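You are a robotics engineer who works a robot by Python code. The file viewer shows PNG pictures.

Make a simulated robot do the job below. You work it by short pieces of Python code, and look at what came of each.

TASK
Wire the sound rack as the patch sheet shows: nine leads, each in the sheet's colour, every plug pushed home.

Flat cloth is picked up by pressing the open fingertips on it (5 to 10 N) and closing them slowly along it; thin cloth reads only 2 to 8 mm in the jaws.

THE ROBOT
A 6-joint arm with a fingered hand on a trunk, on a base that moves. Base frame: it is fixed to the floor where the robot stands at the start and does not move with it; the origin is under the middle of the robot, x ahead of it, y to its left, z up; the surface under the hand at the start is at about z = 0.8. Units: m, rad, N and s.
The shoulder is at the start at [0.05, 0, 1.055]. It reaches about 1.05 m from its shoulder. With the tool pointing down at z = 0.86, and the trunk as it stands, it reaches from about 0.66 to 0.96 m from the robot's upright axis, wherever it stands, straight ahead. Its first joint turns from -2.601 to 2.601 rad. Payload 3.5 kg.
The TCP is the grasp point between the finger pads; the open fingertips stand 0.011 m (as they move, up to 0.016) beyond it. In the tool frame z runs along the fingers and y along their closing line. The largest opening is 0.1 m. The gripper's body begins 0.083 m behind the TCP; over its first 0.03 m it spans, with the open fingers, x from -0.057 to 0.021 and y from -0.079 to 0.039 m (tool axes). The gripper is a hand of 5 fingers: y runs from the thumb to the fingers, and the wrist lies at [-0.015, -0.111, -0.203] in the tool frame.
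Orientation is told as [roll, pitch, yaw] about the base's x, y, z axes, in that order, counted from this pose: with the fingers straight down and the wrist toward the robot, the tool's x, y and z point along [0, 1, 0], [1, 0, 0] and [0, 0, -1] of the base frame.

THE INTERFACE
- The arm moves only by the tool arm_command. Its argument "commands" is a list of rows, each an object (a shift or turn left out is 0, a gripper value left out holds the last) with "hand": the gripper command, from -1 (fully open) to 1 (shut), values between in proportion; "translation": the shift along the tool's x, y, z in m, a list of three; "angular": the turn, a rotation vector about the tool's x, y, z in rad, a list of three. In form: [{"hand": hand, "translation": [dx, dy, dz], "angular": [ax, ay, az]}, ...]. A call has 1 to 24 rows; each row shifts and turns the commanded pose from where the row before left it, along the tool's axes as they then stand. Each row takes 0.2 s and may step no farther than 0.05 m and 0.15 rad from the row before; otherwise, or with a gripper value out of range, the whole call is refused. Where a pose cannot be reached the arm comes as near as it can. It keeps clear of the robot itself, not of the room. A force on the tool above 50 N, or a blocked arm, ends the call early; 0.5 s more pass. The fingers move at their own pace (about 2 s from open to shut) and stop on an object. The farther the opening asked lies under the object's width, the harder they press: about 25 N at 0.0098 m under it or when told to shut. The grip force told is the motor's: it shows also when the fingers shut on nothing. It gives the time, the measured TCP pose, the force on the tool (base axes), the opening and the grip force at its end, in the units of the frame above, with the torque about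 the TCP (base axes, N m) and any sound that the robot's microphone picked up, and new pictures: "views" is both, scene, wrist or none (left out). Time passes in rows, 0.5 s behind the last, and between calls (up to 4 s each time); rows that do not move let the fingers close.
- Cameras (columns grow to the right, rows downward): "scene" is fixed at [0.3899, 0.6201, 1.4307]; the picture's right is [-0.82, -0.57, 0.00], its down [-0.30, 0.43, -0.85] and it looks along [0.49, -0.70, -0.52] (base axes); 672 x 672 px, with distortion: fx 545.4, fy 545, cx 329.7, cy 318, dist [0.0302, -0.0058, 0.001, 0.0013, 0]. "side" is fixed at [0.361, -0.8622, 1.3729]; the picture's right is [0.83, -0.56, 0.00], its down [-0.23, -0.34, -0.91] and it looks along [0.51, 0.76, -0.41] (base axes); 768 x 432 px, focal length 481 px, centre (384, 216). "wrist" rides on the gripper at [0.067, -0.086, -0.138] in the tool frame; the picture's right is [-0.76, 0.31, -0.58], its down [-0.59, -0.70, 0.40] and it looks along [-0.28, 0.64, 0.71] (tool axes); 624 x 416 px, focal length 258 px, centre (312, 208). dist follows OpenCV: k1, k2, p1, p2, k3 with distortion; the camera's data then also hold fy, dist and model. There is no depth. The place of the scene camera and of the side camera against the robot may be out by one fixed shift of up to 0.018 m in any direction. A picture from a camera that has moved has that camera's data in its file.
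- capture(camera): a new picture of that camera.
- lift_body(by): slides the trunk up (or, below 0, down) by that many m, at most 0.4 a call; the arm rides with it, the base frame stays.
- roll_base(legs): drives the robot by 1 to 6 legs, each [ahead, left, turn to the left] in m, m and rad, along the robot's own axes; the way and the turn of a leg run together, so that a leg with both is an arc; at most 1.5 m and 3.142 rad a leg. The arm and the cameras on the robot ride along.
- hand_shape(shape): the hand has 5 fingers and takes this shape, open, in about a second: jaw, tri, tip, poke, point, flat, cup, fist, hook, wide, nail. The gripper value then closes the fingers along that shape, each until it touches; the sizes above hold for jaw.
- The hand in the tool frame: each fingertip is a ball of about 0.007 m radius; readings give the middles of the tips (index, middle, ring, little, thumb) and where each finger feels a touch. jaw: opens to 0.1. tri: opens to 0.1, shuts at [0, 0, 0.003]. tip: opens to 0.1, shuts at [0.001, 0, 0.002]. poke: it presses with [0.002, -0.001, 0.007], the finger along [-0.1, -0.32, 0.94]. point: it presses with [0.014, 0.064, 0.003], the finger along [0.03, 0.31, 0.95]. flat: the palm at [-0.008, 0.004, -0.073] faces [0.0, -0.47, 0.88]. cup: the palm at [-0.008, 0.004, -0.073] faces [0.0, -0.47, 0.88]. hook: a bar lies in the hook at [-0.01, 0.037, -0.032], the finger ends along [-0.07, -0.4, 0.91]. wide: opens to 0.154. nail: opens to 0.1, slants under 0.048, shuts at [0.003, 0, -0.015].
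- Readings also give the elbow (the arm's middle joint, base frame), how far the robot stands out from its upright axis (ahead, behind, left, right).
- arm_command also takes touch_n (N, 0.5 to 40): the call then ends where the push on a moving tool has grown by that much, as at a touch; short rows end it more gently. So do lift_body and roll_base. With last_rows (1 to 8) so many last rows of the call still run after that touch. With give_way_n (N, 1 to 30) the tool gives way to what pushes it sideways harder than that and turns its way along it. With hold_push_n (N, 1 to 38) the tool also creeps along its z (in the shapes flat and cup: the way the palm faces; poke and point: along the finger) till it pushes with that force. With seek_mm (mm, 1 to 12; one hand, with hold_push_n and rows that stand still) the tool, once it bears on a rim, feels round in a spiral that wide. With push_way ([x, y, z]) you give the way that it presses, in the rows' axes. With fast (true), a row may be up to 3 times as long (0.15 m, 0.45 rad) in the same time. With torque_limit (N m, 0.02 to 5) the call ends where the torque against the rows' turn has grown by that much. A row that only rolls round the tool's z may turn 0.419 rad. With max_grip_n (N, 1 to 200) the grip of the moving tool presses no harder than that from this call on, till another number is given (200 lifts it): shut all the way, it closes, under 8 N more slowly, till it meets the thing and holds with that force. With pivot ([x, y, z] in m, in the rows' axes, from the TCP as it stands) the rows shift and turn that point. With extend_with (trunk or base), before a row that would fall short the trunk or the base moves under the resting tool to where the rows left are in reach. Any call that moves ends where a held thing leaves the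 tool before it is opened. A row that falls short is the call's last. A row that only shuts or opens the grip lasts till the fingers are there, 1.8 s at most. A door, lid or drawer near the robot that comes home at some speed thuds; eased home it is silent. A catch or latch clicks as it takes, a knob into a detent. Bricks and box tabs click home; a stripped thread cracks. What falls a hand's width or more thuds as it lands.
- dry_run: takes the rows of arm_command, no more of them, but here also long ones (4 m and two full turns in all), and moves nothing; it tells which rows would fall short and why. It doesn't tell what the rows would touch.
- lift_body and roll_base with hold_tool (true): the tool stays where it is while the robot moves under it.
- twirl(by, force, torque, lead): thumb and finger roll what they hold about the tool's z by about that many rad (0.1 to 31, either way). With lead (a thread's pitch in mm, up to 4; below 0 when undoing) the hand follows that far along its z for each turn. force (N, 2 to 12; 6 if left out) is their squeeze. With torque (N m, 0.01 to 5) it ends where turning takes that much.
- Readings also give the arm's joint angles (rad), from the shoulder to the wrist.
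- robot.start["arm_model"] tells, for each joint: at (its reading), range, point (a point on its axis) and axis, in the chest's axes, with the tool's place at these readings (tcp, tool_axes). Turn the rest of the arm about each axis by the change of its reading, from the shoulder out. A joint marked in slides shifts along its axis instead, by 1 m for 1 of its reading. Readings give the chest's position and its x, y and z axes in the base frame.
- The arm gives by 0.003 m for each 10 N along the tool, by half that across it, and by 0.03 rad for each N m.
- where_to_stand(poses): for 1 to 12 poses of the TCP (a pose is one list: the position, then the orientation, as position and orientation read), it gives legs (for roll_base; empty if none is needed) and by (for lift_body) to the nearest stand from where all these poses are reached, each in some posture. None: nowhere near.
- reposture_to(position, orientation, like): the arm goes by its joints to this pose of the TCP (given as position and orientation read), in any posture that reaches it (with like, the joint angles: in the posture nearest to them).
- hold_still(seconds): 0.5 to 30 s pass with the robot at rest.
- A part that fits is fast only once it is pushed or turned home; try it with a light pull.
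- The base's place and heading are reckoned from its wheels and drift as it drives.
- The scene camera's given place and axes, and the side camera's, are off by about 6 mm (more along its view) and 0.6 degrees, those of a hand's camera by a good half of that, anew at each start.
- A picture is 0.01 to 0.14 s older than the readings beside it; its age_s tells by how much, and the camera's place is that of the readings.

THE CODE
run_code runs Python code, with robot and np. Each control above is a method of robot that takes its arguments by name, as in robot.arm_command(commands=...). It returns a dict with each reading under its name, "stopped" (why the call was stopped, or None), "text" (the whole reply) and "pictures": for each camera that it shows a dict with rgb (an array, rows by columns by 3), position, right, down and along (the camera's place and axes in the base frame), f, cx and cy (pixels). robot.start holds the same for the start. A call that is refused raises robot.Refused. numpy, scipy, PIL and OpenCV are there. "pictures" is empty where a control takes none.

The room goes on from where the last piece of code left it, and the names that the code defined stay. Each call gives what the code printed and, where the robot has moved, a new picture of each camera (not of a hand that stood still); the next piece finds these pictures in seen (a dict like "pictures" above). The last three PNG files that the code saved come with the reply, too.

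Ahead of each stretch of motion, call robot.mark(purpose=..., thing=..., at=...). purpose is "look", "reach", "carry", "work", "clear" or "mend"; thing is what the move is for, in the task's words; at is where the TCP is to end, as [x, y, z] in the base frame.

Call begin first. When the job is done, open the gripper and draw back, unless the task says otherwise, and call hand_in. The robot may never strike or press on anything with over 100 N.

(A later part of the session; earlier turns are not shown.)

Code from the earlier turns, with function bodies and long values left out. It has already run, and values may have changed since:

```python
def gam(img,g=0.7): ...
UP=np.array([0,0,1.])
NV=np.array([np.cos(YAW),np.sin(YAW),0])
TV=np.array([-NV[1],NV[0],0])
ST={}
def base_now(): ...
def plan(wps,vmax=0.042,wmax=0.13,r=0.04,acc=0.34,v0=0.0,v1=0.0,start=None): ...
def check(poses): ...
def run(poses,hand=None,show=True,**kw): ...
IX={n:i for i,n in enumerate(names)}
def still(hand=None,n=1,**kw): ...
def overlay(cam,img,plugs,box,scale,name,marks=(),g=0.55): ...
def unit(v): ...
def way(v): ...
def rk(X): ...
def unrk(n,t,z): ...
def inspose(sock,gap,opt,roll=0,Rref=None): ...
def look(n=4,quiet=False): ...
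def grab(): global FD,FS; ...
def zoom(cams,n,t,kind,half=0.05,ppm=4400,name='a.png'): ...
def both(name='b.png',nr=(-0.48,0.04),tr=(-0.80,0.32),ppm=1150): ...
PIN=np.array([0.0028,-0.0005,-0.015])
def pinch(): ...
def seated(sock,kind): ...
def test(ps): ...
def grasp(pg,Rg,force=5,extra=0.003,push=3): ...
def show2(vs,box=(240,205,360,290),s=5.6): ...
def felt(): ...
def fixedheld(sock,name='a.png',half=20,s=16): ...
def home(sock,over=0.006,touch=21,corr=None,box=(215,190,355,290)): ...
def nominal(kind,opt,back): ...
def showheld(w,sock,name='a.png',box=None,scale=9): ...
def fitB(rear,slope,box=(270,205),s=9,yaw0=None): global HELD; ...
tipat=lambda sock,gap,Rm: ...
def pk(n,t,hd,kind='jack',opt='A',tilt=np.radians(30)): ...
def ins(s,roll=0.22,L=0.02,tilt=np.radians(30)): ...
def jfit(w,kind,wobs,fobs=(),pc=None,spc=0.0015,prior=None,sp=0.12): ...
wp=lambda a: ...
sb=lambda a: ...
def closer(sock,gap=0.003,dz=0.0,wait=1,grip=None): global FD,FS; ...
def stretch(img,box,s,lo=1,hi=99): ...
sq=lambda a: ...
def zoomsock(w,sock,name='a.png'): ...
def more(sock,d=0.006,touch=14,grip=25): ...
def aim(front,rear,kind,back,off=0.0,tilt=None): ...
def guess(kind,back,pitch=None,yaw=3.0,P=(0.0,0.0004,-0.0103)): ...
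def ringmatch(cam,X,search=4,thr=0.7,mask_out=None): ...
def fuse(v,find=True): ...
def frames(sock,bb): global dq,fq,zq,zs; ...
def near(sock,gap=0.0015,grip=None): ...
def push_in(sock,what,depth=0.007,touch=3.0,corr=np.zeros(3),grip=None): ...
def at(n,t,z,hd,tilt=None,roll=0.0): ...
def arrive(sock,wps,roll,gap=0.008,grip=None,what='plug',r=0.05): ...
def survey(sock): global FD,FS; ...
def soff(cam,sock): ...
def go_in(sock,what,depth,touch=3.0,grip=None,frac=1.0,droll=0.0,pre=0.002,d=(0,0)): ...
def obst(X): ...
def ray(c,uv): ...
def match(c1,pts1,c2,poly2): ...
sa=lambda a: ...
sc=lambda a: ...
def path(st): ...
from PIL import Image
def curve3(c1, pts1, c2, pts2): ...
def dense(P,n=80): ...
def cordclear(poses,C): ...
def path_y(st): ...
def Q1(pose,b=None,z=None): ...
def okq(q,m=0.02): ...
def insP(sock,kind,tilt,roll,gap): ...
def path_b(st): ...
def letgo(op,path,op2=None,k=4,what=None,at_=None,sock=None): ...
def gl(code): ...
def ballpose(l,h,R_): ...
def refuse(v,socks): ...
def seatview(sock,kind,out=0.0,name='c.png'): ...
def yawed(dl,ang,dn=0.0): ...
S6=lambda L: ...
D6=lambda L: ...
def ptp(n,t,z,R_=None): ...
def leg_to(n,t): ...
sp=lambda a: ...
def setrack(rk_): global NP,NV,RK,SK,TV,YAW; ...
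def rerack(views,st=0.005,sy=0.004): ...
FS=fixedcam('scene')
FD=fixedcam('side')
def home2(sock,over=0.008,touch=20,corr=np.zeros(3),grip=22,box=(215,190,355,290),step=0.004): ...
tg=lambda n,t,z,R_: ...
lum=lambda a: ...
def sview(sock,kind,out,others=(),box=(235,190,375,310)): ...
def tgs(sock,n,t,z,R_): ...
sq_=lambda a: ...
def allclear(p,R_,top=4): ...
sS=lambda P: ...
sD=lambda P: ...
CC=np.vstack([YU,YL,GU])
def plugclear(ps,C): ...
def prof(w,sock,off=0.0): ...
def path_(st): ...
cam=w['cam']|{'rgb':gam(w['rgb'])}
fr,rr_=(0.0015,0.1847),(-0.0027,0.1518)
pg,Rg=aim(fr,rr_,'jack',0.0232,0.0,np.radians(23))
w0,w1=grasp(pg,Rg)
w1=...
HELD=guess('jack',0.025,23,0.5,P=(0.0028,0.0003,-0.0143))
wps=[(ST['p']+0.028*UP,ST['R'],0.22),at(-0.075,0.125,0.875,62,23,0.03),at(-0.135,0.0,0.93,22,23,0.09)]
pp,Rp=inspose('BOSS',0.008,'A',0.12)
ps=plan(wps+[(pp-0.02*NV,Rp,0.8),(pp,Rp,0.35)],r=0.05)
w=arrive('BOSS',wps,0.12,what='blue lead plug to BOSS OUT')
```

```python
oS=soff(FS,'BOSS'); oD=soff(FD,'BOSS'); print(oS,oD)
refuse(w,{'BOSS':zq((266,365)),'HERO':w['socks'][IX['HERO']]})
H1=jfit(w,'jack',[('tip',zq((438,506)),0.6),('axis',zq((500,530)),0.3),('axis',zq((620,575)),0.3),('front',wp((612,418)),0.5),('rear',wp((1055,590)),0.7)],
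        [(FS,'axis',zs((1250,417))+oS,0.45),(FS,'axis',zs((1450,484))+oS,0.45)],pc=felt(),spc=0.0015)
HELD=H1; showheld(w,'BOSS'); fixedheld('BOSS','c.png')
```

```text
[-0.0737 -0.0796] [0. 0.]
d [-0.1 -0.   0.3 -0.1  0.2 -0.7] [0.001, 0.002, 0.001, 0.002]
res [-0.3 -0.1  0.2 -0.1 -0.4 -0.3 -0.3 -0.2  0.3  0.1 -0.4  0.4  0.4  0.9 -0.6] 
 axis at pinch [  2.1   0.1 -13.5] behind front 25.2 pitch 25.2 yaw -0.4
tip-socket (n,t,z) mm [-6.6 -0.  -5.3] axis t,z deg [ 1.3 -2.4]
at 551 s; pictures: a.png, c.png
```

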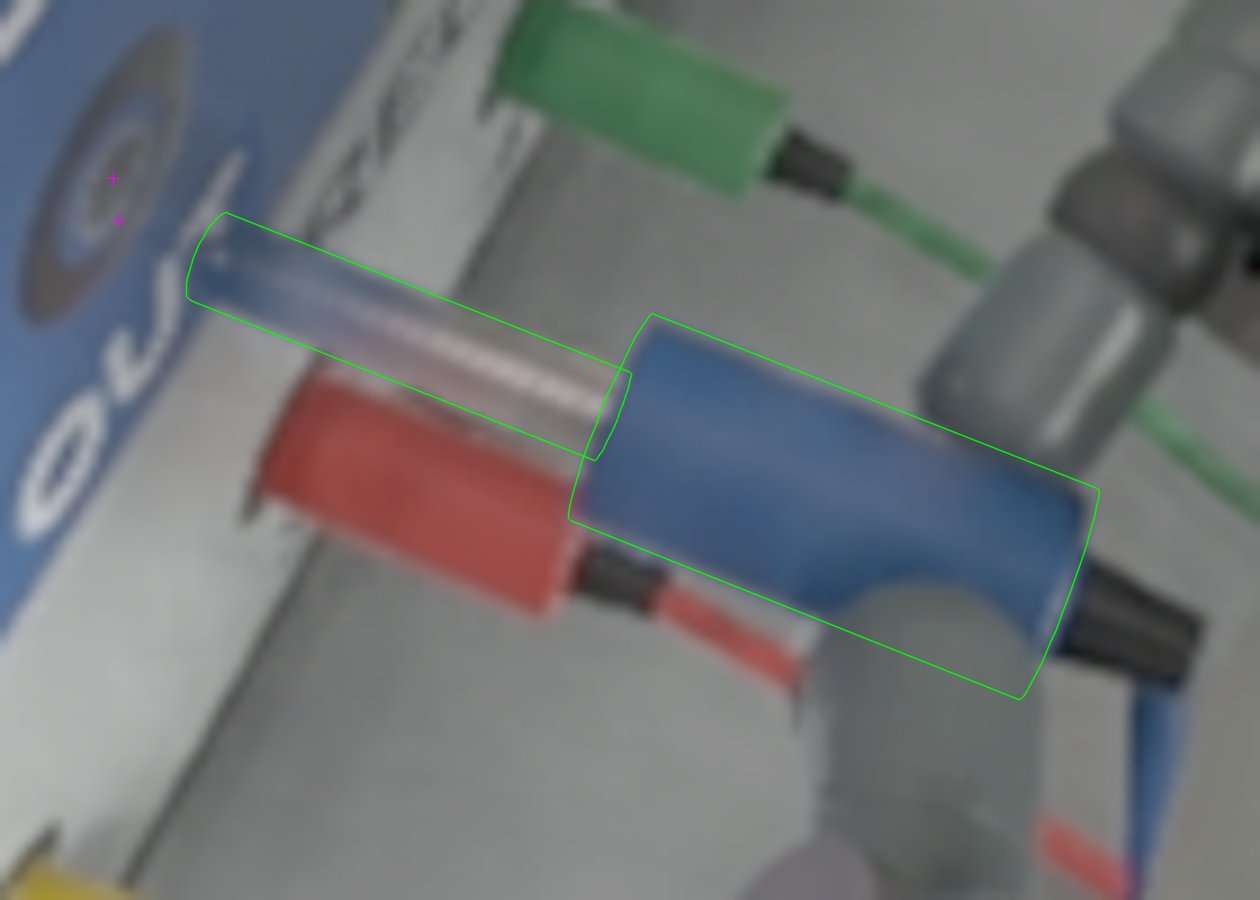

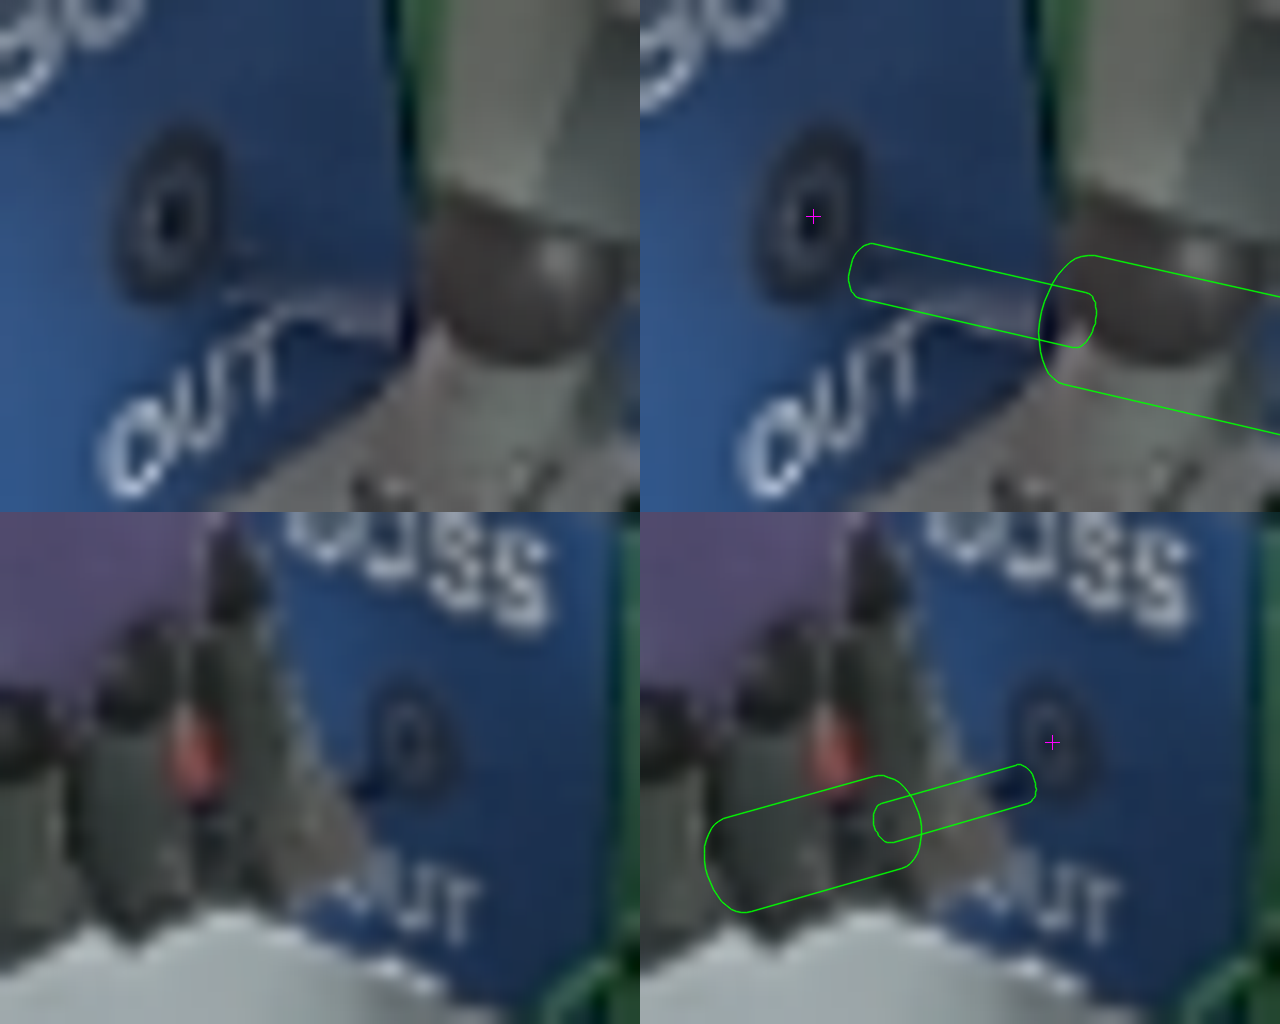

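```python
w,e,r=go_in('BOSS','blue lead plug into BOSS OUT',0.022,4.0,grip=12)
```

```text
11 rows; clear {'rack': (0.016, 'thumbip'), 'sheet': (0.032, 'idxk'), 'table': (0.134, 'ringp'), 'plugs': (0.027, 'idxpip')} slide 0.191..0.228 q5 -1.20..-1.19 |q4| 0.59 |q6| 1.91 dq 0.02
time: 553.2 | position: [1.0214, 0.0332, 0.9246] | orientation: [0.437, 0.128, -1.462] | contact_force: [2.8, -0.9, 1.0] | wrist_torque: [0.0, 0.04, 0.0] | opening: 0.0077 | finger_force: 12.1 | fingertips: [[0.0035, 0.0111, -0.0148], [-0.0081, -0.0156, -0.0495], [-0.0232, -0.0191, -0.0555], [-0.0318, -0.0169, -0.0624], [0.0026, -0.0129, -0.0141]] | touch: [[0.0031, 0.0069, -0.0145], -, -, -, [0.0028, -0.0081, -0.0143]] | joint angles: [-0.155, 1.517, 0.0, 0.204, -0.586, -1.196, 1.906] | joints allow a turn about the tool's z of: [1.396, -1.222] | stopped in row 9: the force on the tool changed by as much as was asked; the commanded pose now lies on the row's line, as far along as the tool got
   off target mm [-10.8   0.4  -1.9] rad [0.003 0.002 0.   ]
look: socks [] d [-0.5  0.2  0.9 -1.3  0.4  0.8] res []
entered [10.8  2.  -1.2]
tip-socket (n,t,z) mm [10.8  2.  -1.2] axis t,z deg [ 0.1 -0.1]
at 553 s; pictures: scene, wrist, side, a.png
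```

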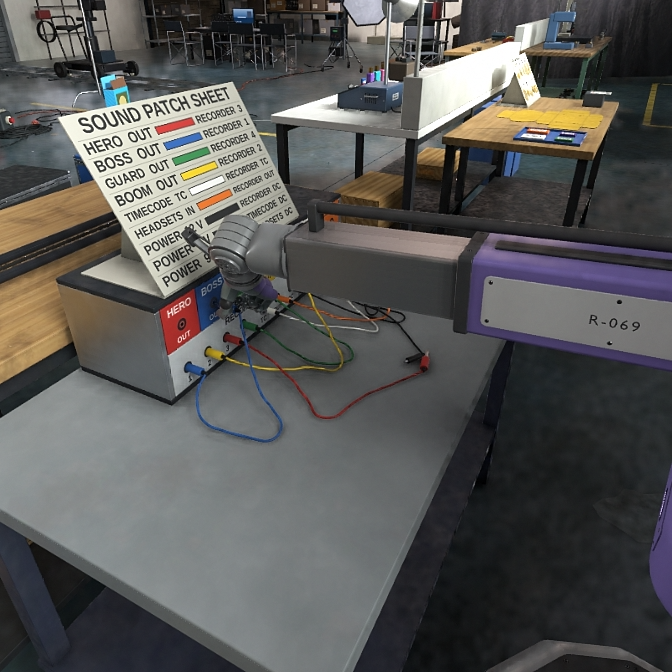

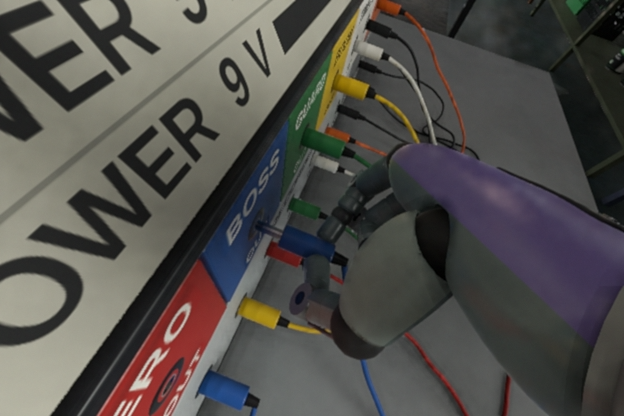

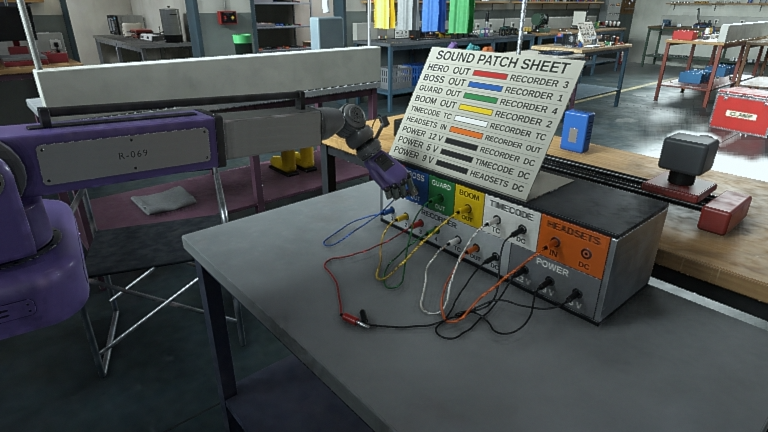

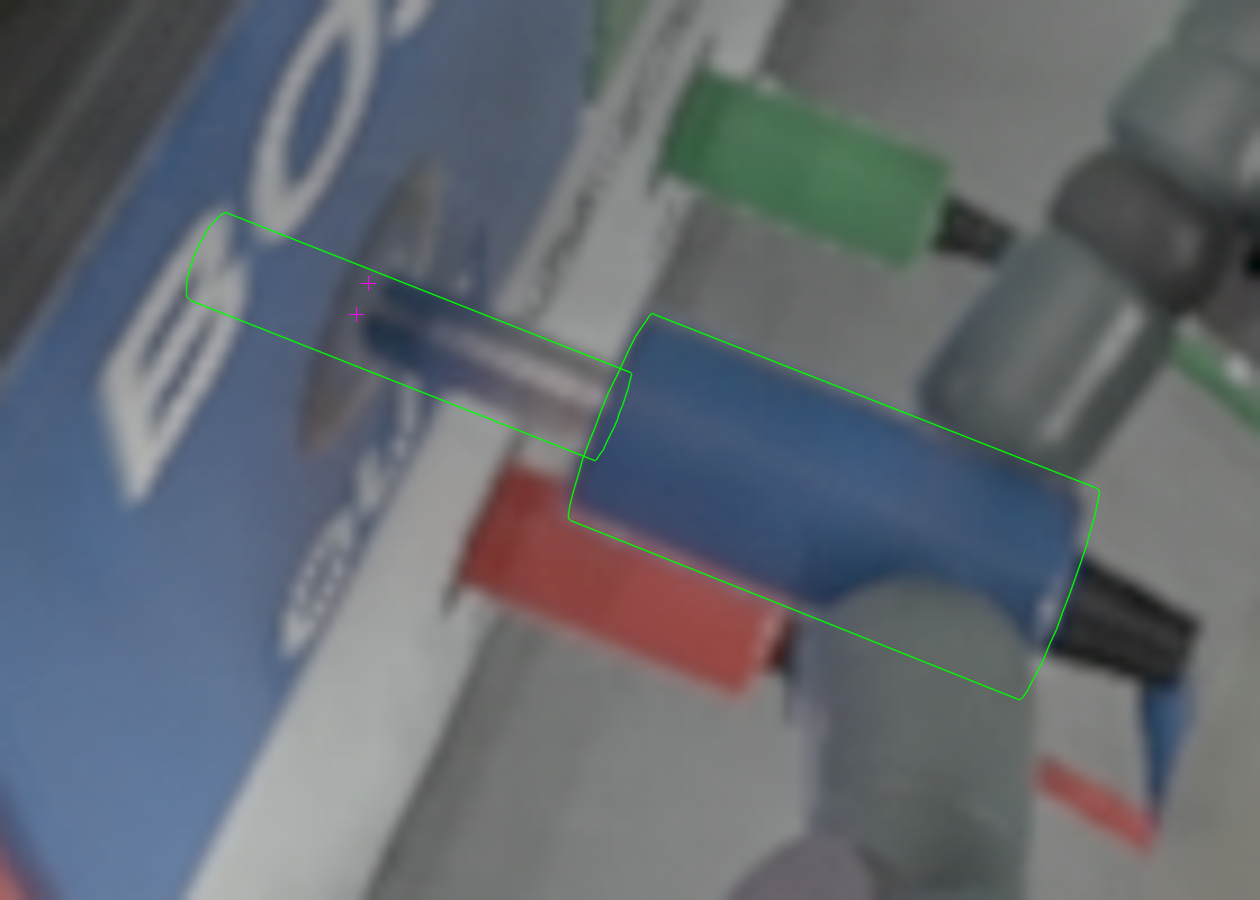

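```python
w,r=home2('BOSS',over=0.007,touch=21,corr=-0.0004*TV+0.0008*UP,grip=24)
w=look(12,True)
overlay(w['cam'],w['rgb'],[seated(s,'jack') for s in ('BOSS','GUARD','BOOM')],(250,80,400,290),5,'b.png');
```

```text
time: 555.0 | position: [1.0407, 0.0336, 0.9279] | orientation: [0.438, 0.128, -1.464] | contact_force: [-14.6, -1.0, -1.9] | wrist_torque: [0.05, -0.16, -0.02] | opening: 0.0067 | finger_force: 23.7 | fingertips: [[0.0035, 0.0111, -0.0148], [-0.0078, -0.016, -0.0506], [-0.0232, -0.0191, -0.0555], [-0.0318, -0.0169, -0.0624], [0.0012, -0.0123, -0.0151]] | touch: [[0.0031, 0.0068, -0.0149], -, -, -, [0.0018, -0.0074, -0.0129]] | joint angles: [-0.154, 1.52, 0.0, 0.227, -0.586, -1.201, 1.906] | joints allow a turn about the tool's z of: [1.222, -1.222] | heard: snap
   off target mm [-5.7 -2.4  1.6] rad [ 0.001 -0.001 -0.003]
look: socks [] d [-0.   1.5  0.3 -0.5  0.2 -1. ] res []
tip-socket [30.7  1.1  1.6]
at 555 s; pictures: scene, wrist, side, a.png, b.png
```

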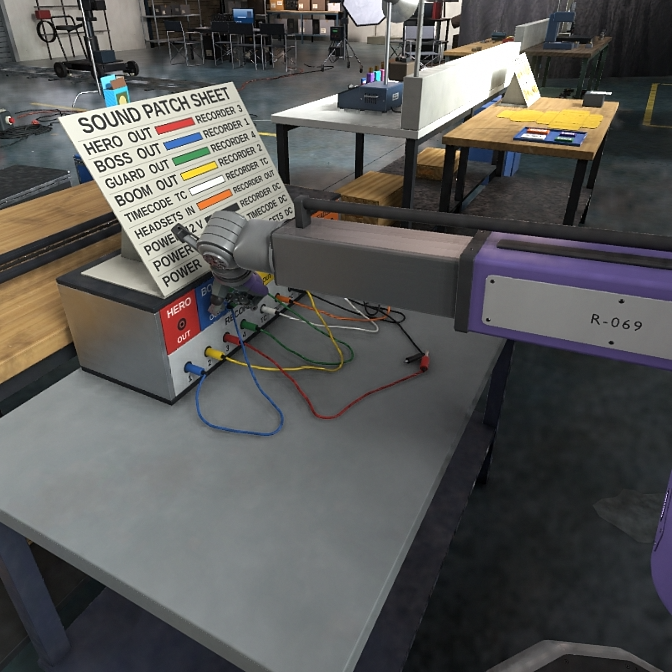

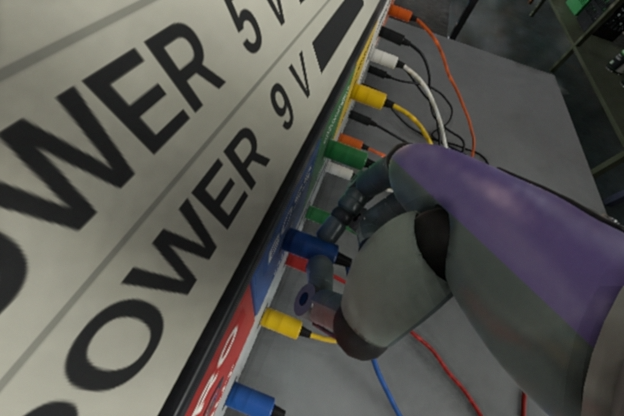

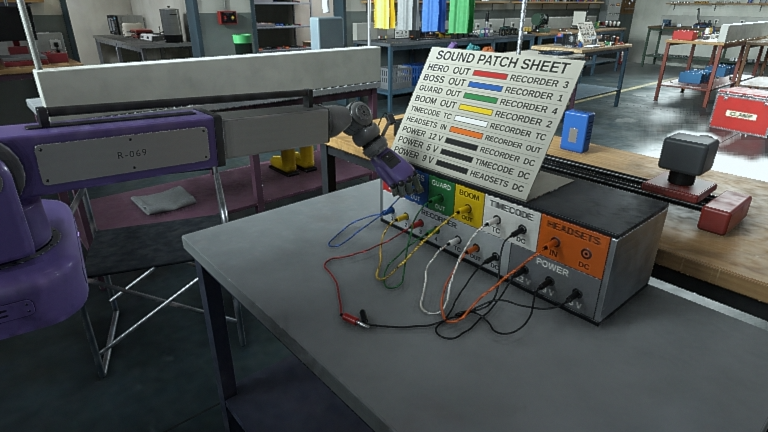

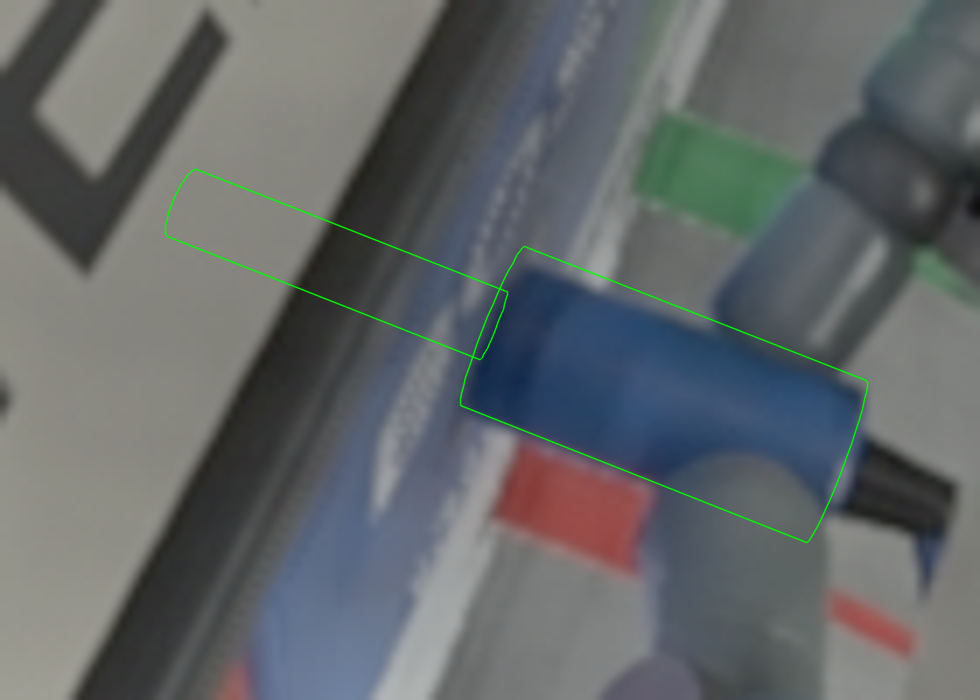

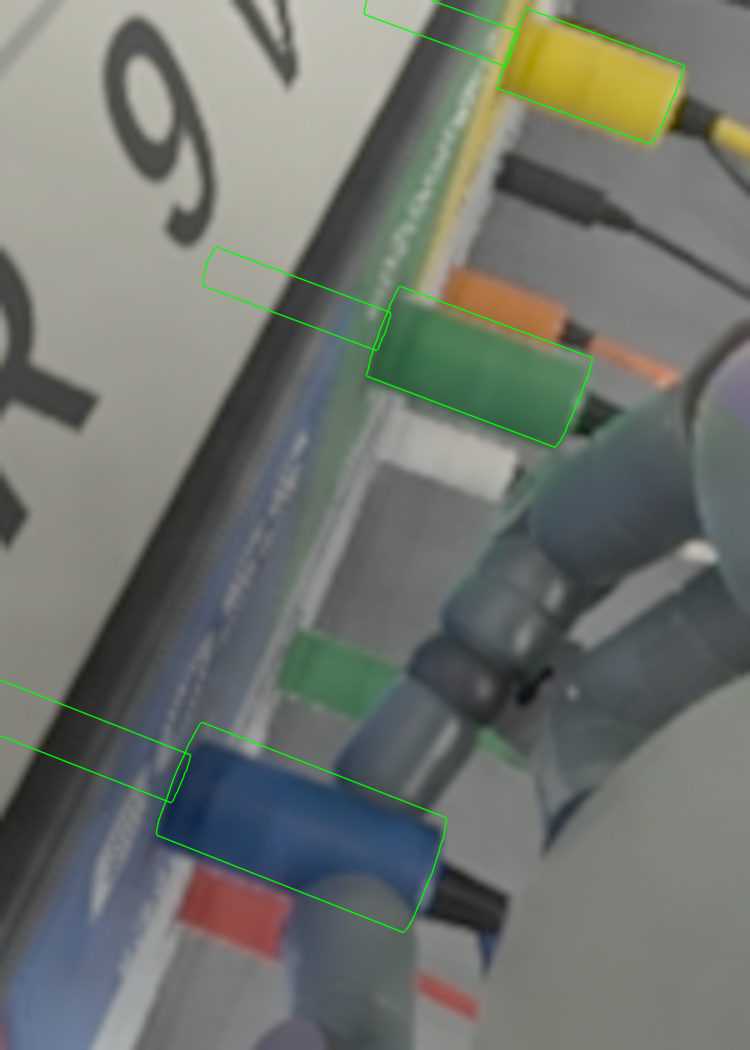

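```python
grab(); zoom([FS,FD],-0.335,-0.26,'jack',0.06,6000,'a.png')
SKIP='BOSS'; base,zc=base_now()
fr,rr_=(-0.3455,-0.2835),(-0.352,-0.2515)
pg,Rg=aim(fr,rr_,'jack',0.0255,1.0,np.radians(25))
fw=unit(unrk(*fr,0)-unrk(*rr_,0)); lf=np.cross(UP,fw)
ph=pg-0.014*fw+0.020*UP
print(Q1((pg,Rg)),Q1((ph,Rg)))
def path_(st):
    p0,R_=st
    return plan([(p0+0.02*UP-0.025*NV,R_,0.45),at(-0.15,-0.11,0.965,-18,25,0.07),at(-0.31,-0.20,0.895,-66,25,0.0),(ph+0.02*UP,Rg,0.8),(ph,Rg,0.4)],r=0.05,start=st)
ps=path_((ST['p'],ST['R'])); Q=check(ps); print(cordclear(ps,CC))
```

```text
[ 0.09  1.26  0.    0.12 -0.61 -1.73  2.9 ] [ 0.07  1.29  0.    0.11 -0.6  -1.77  2.9 ]
17 rows; clear {'rack': (0.026, 'thumbip'), 'sheet': (0.043, 'idxk'), 'table': (0.021, 'thumbip'), 'plugs': (0.033, 'idxpip')} slide 0.107..0.219 q5 -1.81..-1.21 |q4| 0.71 |q6| 2.90 dq 0.10
(np.float64(0.0377), 'idxpip', 0)
at 555 s; pictures: a.png
```

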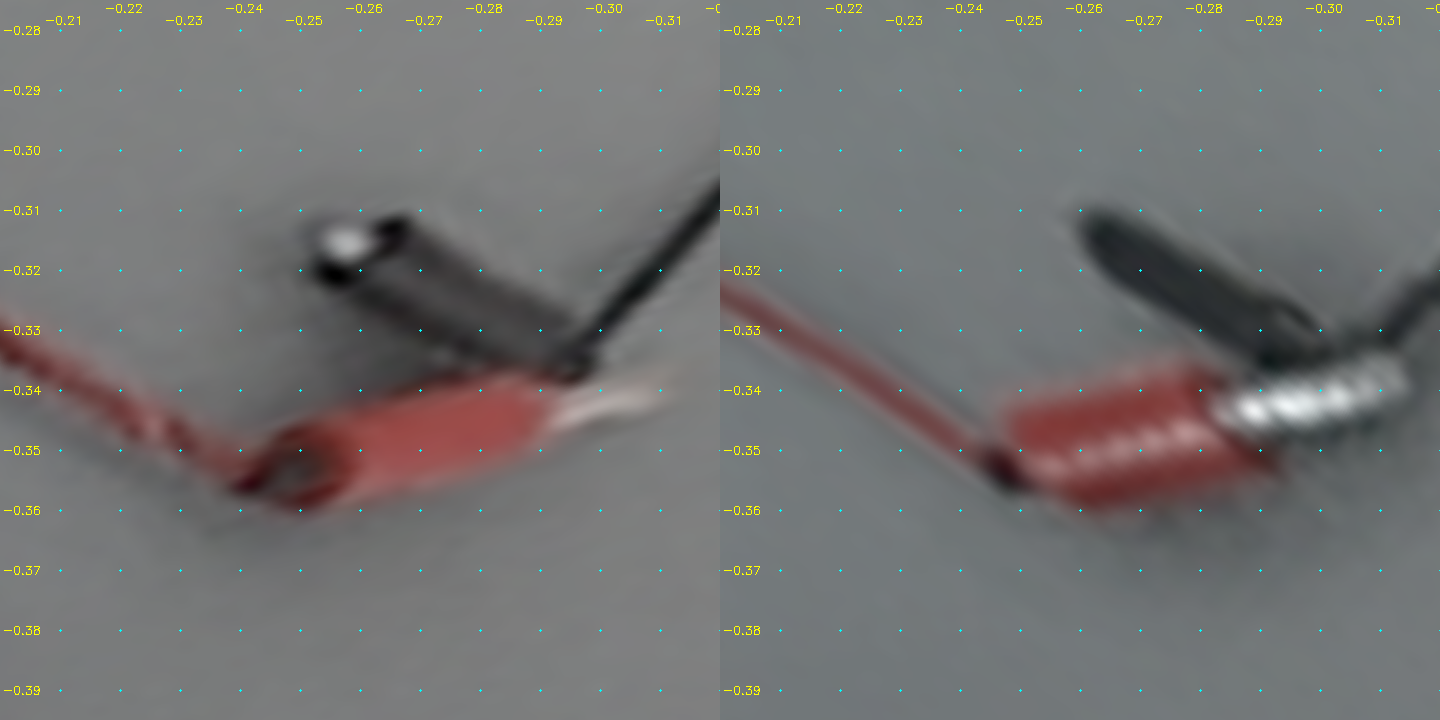

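```python
r=letgo(0.021,path_,what='red lead, second plug',at_=pg,sock='blue lead plug in BOSS OUT'); SKIP=None
w=look(4); grab()
cam=w['cam']|{'rgb':gam(w['rgb'])}
zoom([cam,FD],-0.34,-0.265,'jack',0.06,6000,'a.png'); both('b.png'); print(rk(pinch()))
```

```text
17 rows; clear {'rack': (0.026, 'thumbip'), 'sheet': (0.043, 'idxk'), 'table': (0.021, 'thumbip'), 'plugs': (0.033, 'idxpip')} slide 0.107..0.219 q5 -1.81..-1.21 |q4| 0.71 |q6| 2.90 dq 0.10
time: 561.0 | position: [0.733, -0.1679, 0.8109] | orientation: [0.439, 0.002, -2.804] | contact_force: [-0.2, 0.4, 0.7] | wrist_torque: [0.02, 0.02, 0.02] | opening: 0.0212 | finger_force: 0.0 | fingertips: [[0.0029, 0.0174, -0.0139], [-0.0091, -0.013, -0.0328], [-0.0245, -0.0169, -0.0414], [-0.0321, -0.0166, -0.0481], [0.0023, -0.0174, -0.0148]] | joint angles: [0.075, 1.29, 0.0, 0.115, -0.602, -1.759, 2.894] | joints allow a turn about the tool's z of: [0.0, -1.396]
   off target mm [ 4.  -1.8 -2.8]
look: socks [] d [ 0.6  0.7  0.1  0.7 -0.4  0.8] res []
[-0.349  -0.246   0.8258]
at 561 s; pictures: scene, wrist, side, a.png, b.png
```

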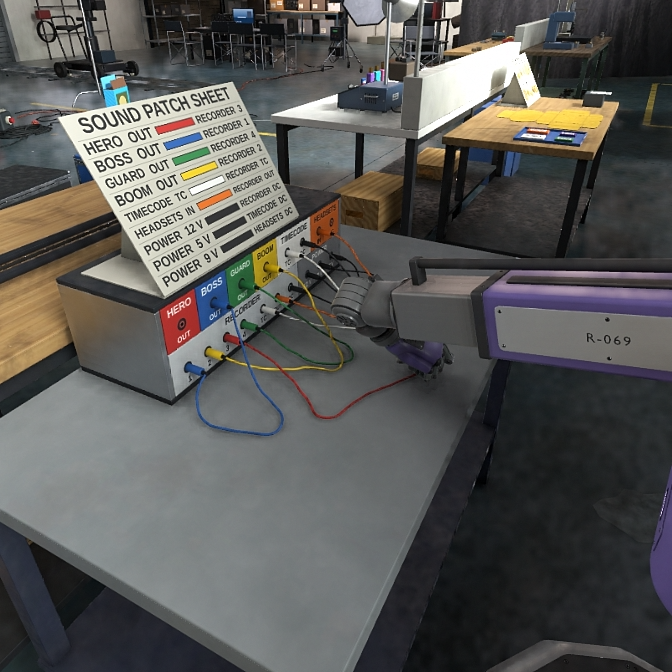

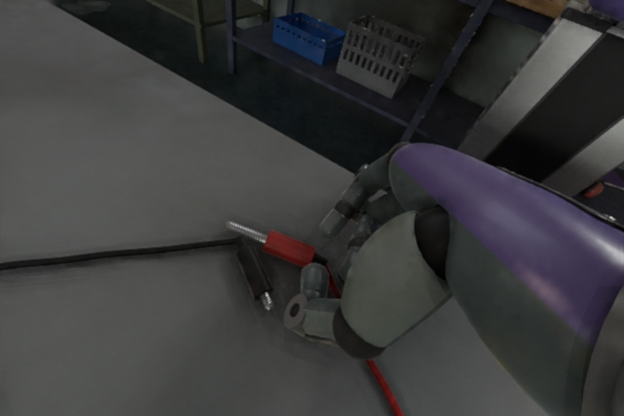

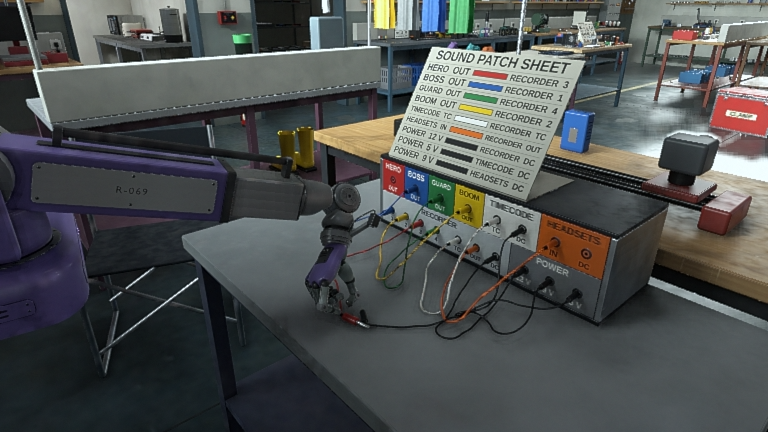

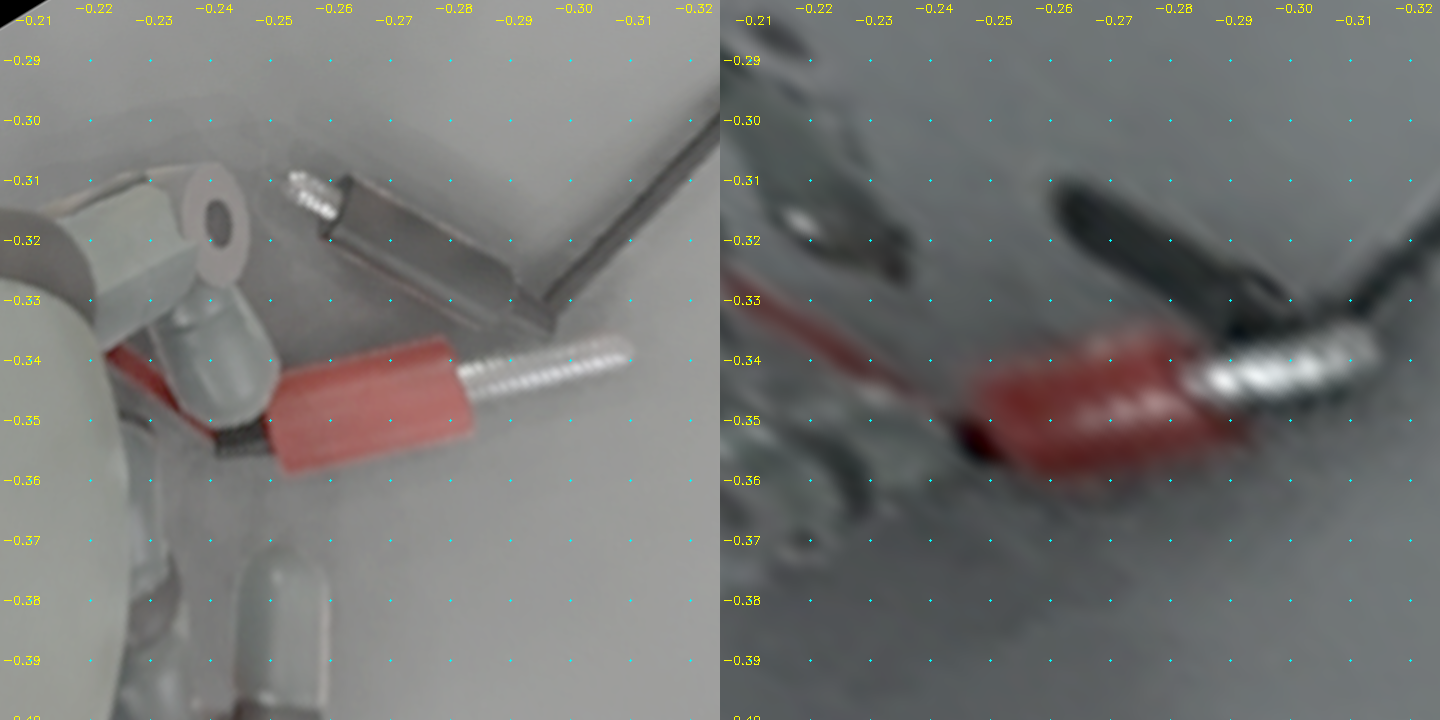

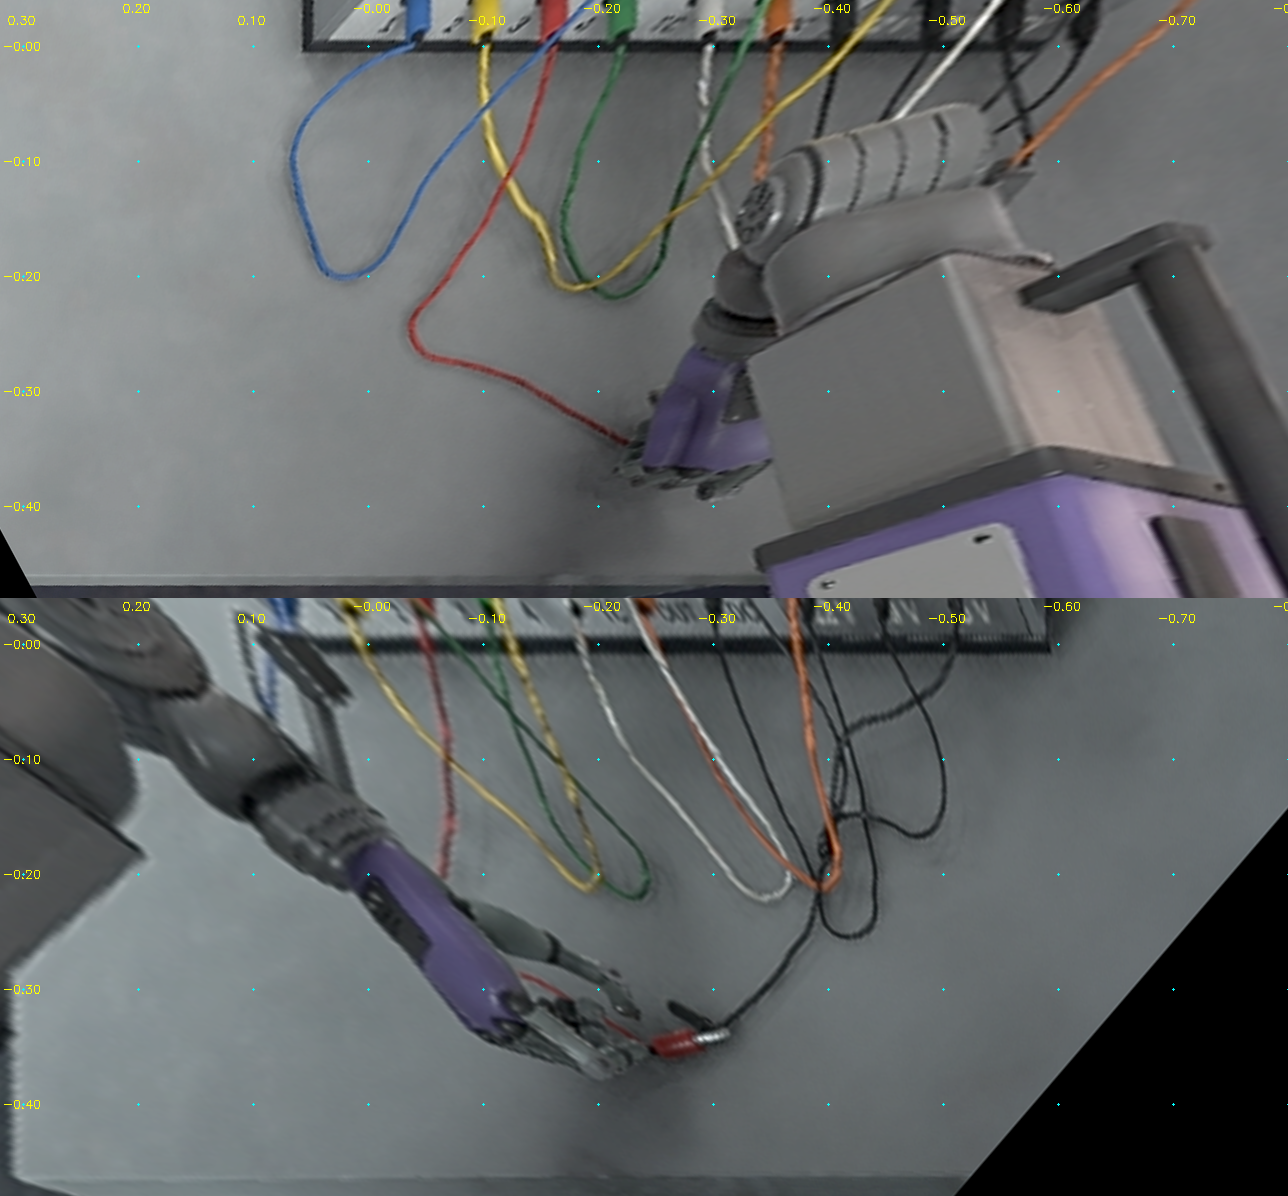

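```python
fr,rr_=(-0.344,-0.2818),(-0.351,-0.2507)
pg,Rg=aim(fr,rr_,'jack',0.0255,0.0,np.radians(25))
fw=unit(unrk(*fr,0)-unrk(*rr_,0)); lf=np.cross(UP,fw)
pg=pg-0.0005*lf; pz=pg+0.0012*UP
ps=[(pz-0.0095*fw+0.0125*UP,Rg),(pz-0.008*fw+0.008*UP,Rg),(pz-0.007*fw+0.0035*UP,Rg),(pz-0.004*fw+0.0005*UP,Rg),(pz,Rg),(pz-0.002*UP,Rg)]
robot.mark(purpose="reach",thing="red lead, second plug",at=[float(x) for x in pg])
r=run(ps,touch_n=3.0)
w0=look(2,True); P_=rk(pinch()); print(P_, rk(pg+Rg@PIN))
w1=w0
if P_[2]<0.8115 and np.linalg.norm((P_-rk(pg+Rg@PIN))[:2])<0.0035:
    still(1.0,2,max_grip_n=5,hold_push_n=3,push_way=way(-UP)); w1=look(3,True); print(rk(pinch()))
HELD=guess('jack',0.0245,25,0.5,P=(0.0028,0.0003,-0.014))
show2((w0,w1),(230,195,370,290),5)
```

```text
time: 562.6 | position: [0.7305, -0.1809, 0.794] | orientation: [0.439, 0.002, -2.802] | contact_force: [-0.3, -1.0, 2.4] | wrist_torque: [-0.04, 0.01, -0.01] | opening: 0.0209 | finger_force: 0.0 | fingertips: [[0.0032, 0.0168, -0.015], [-0.0091, -0.013, -0.0328], [-0.0245, -0.0169, -0.0414], [-0.0321, -0.0166, -0.0481], [0.0023, -0.0174, -0.0148]] | touch: [[-0.0023, 0.0167, -0.0071], -, -, -, -] | joint angles: [0.096, 1.262, 0.0, 0.119, -0.609, -1.726, 2.894] | joints allow a turn about the tool's z of: [0.175, -1.396]
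   off target mm [-3.3 -2.6  1.1] rad [-0.002 -0.003  0.002]
[-0.3532 -0.2592  0.8096] [-0.3501 -0.2571  0.8085]
at 563 s; pictures: scene, wrist, side, a.png
```

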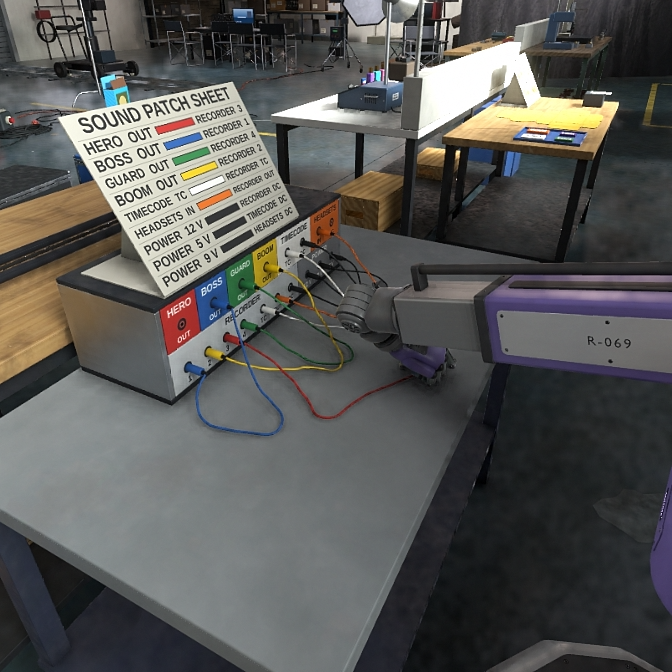

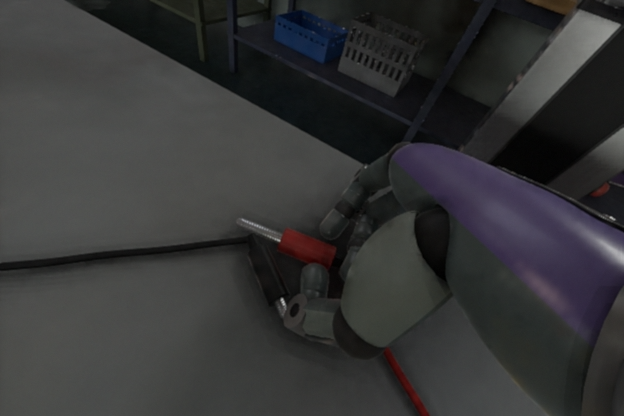

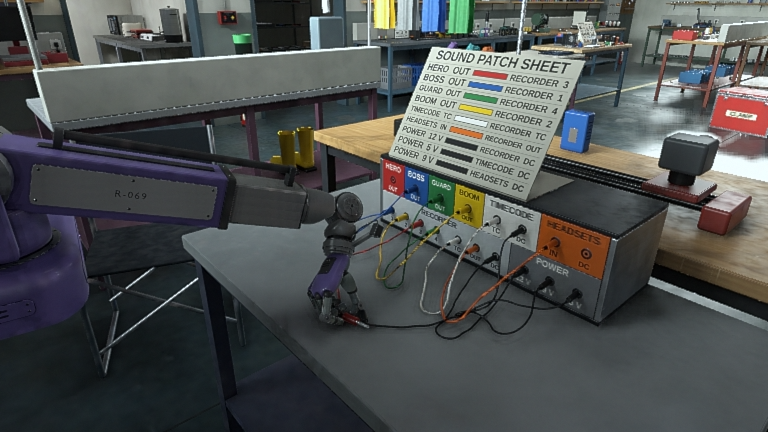

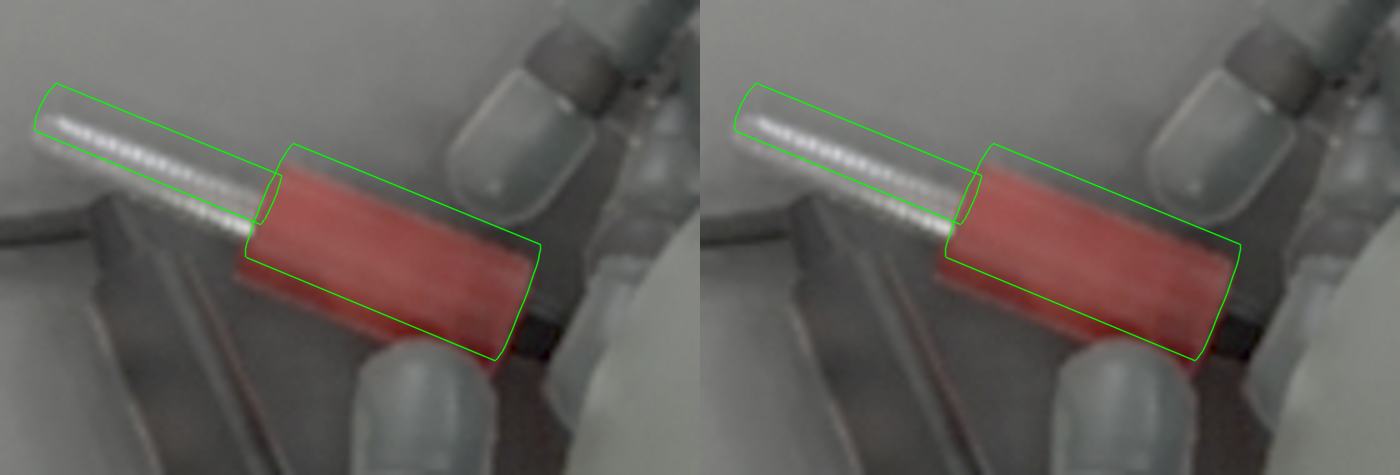

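```python
still(1.0,2,max_grip_n=5,hold_push_n=3,push_way=way(-UP)); w0=look(3,True); print(rk(pinch())); w1=w0
if ST['opening']>0.008:
    still(1.0,2,max_grip_n=12,hold_push_n=4,push_way=way(-UP)); w1=look(3,True); print(rk(pinch()))
show2((w0,w1),(230,195,370,290),5)
grab()
Image.fromarray(np.hstack([np.array(Image.fromarray(gam(FS['rgb'],0.8)).crop((160,290,340,450)).resize((900,800),Image.BICUBIC)),np.array(Image.fromarray(gam(FD['rgb'],0.8)).crop((300,160,440,320)).resize((700,800),Image.BICUBIC))])).save('b.png')
```

```text
time: 564.8 | position: [0.731, -0.179, 0.7928] | orientation: [0.439, 0.002, -2.802] | contact_force: [1.4, 1.2, 3.5] | mean force: [0.53, 0.32, 3.18] | wrist_torque: [-0.01, -0.03, 0.01] | opening: 0.0096 | finger_force: 4.9 | fingertips: [[0.0039, 0.0122, -0.0149], [-0.0088, -0.0149, -0.0452], [-0.0223, -0.0178, -0.0516], [-0.0319, -0.0162, -0.0592], [0.0031, -0.0127, -0.016]] | touch: [[0.0037, 0.0065, -0.0134], -, -, -, [0.0031, -0.0086, -0.0154]] | joint angles: [0.094, 1.26, 0.0, 0.119, -0.607, -1.724, 2.896] | joints allow a turn about the tool's z of: [0.175, -1.396]
[-0.3526 -0.2572  0.8074]
time: 565.5 | position: [0.7311, -0.1792, 0.7928] | orientation: [0.439, 0.002, -2.804] | contact_force: [0.8, 2.3, 4.0] | mean force: [0.44, 0.74, 3.22] | wrist_torque: [-0.02, -0.02, 0.02] | opening: 0.0083 | finger_force: 11.9 | fingertips: [[0.0046, 0.0122, -0.015], [-0.0077, -0.0148, -0.0479], [-0.0228, -0.0184, -0.0552], [-0.0316, -0.017, -0.0612], [0.0031, -0.0127, -0.016]] | touch: [[0.0051, 0.0075, -0.0144], -, -, -, [0.0041, -0.0077, -0.0114]] | joint angles: [0.094, 1.26, 0.0, 0.119, -0.607, -1.724, 2.896] | joints allow a turn about the tool's z of: [0.175, -1.396]
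[-0.3526 -0.2575  0.8075]
at 566 s; pictures: scene, wrist, side, a.png, b.png
```

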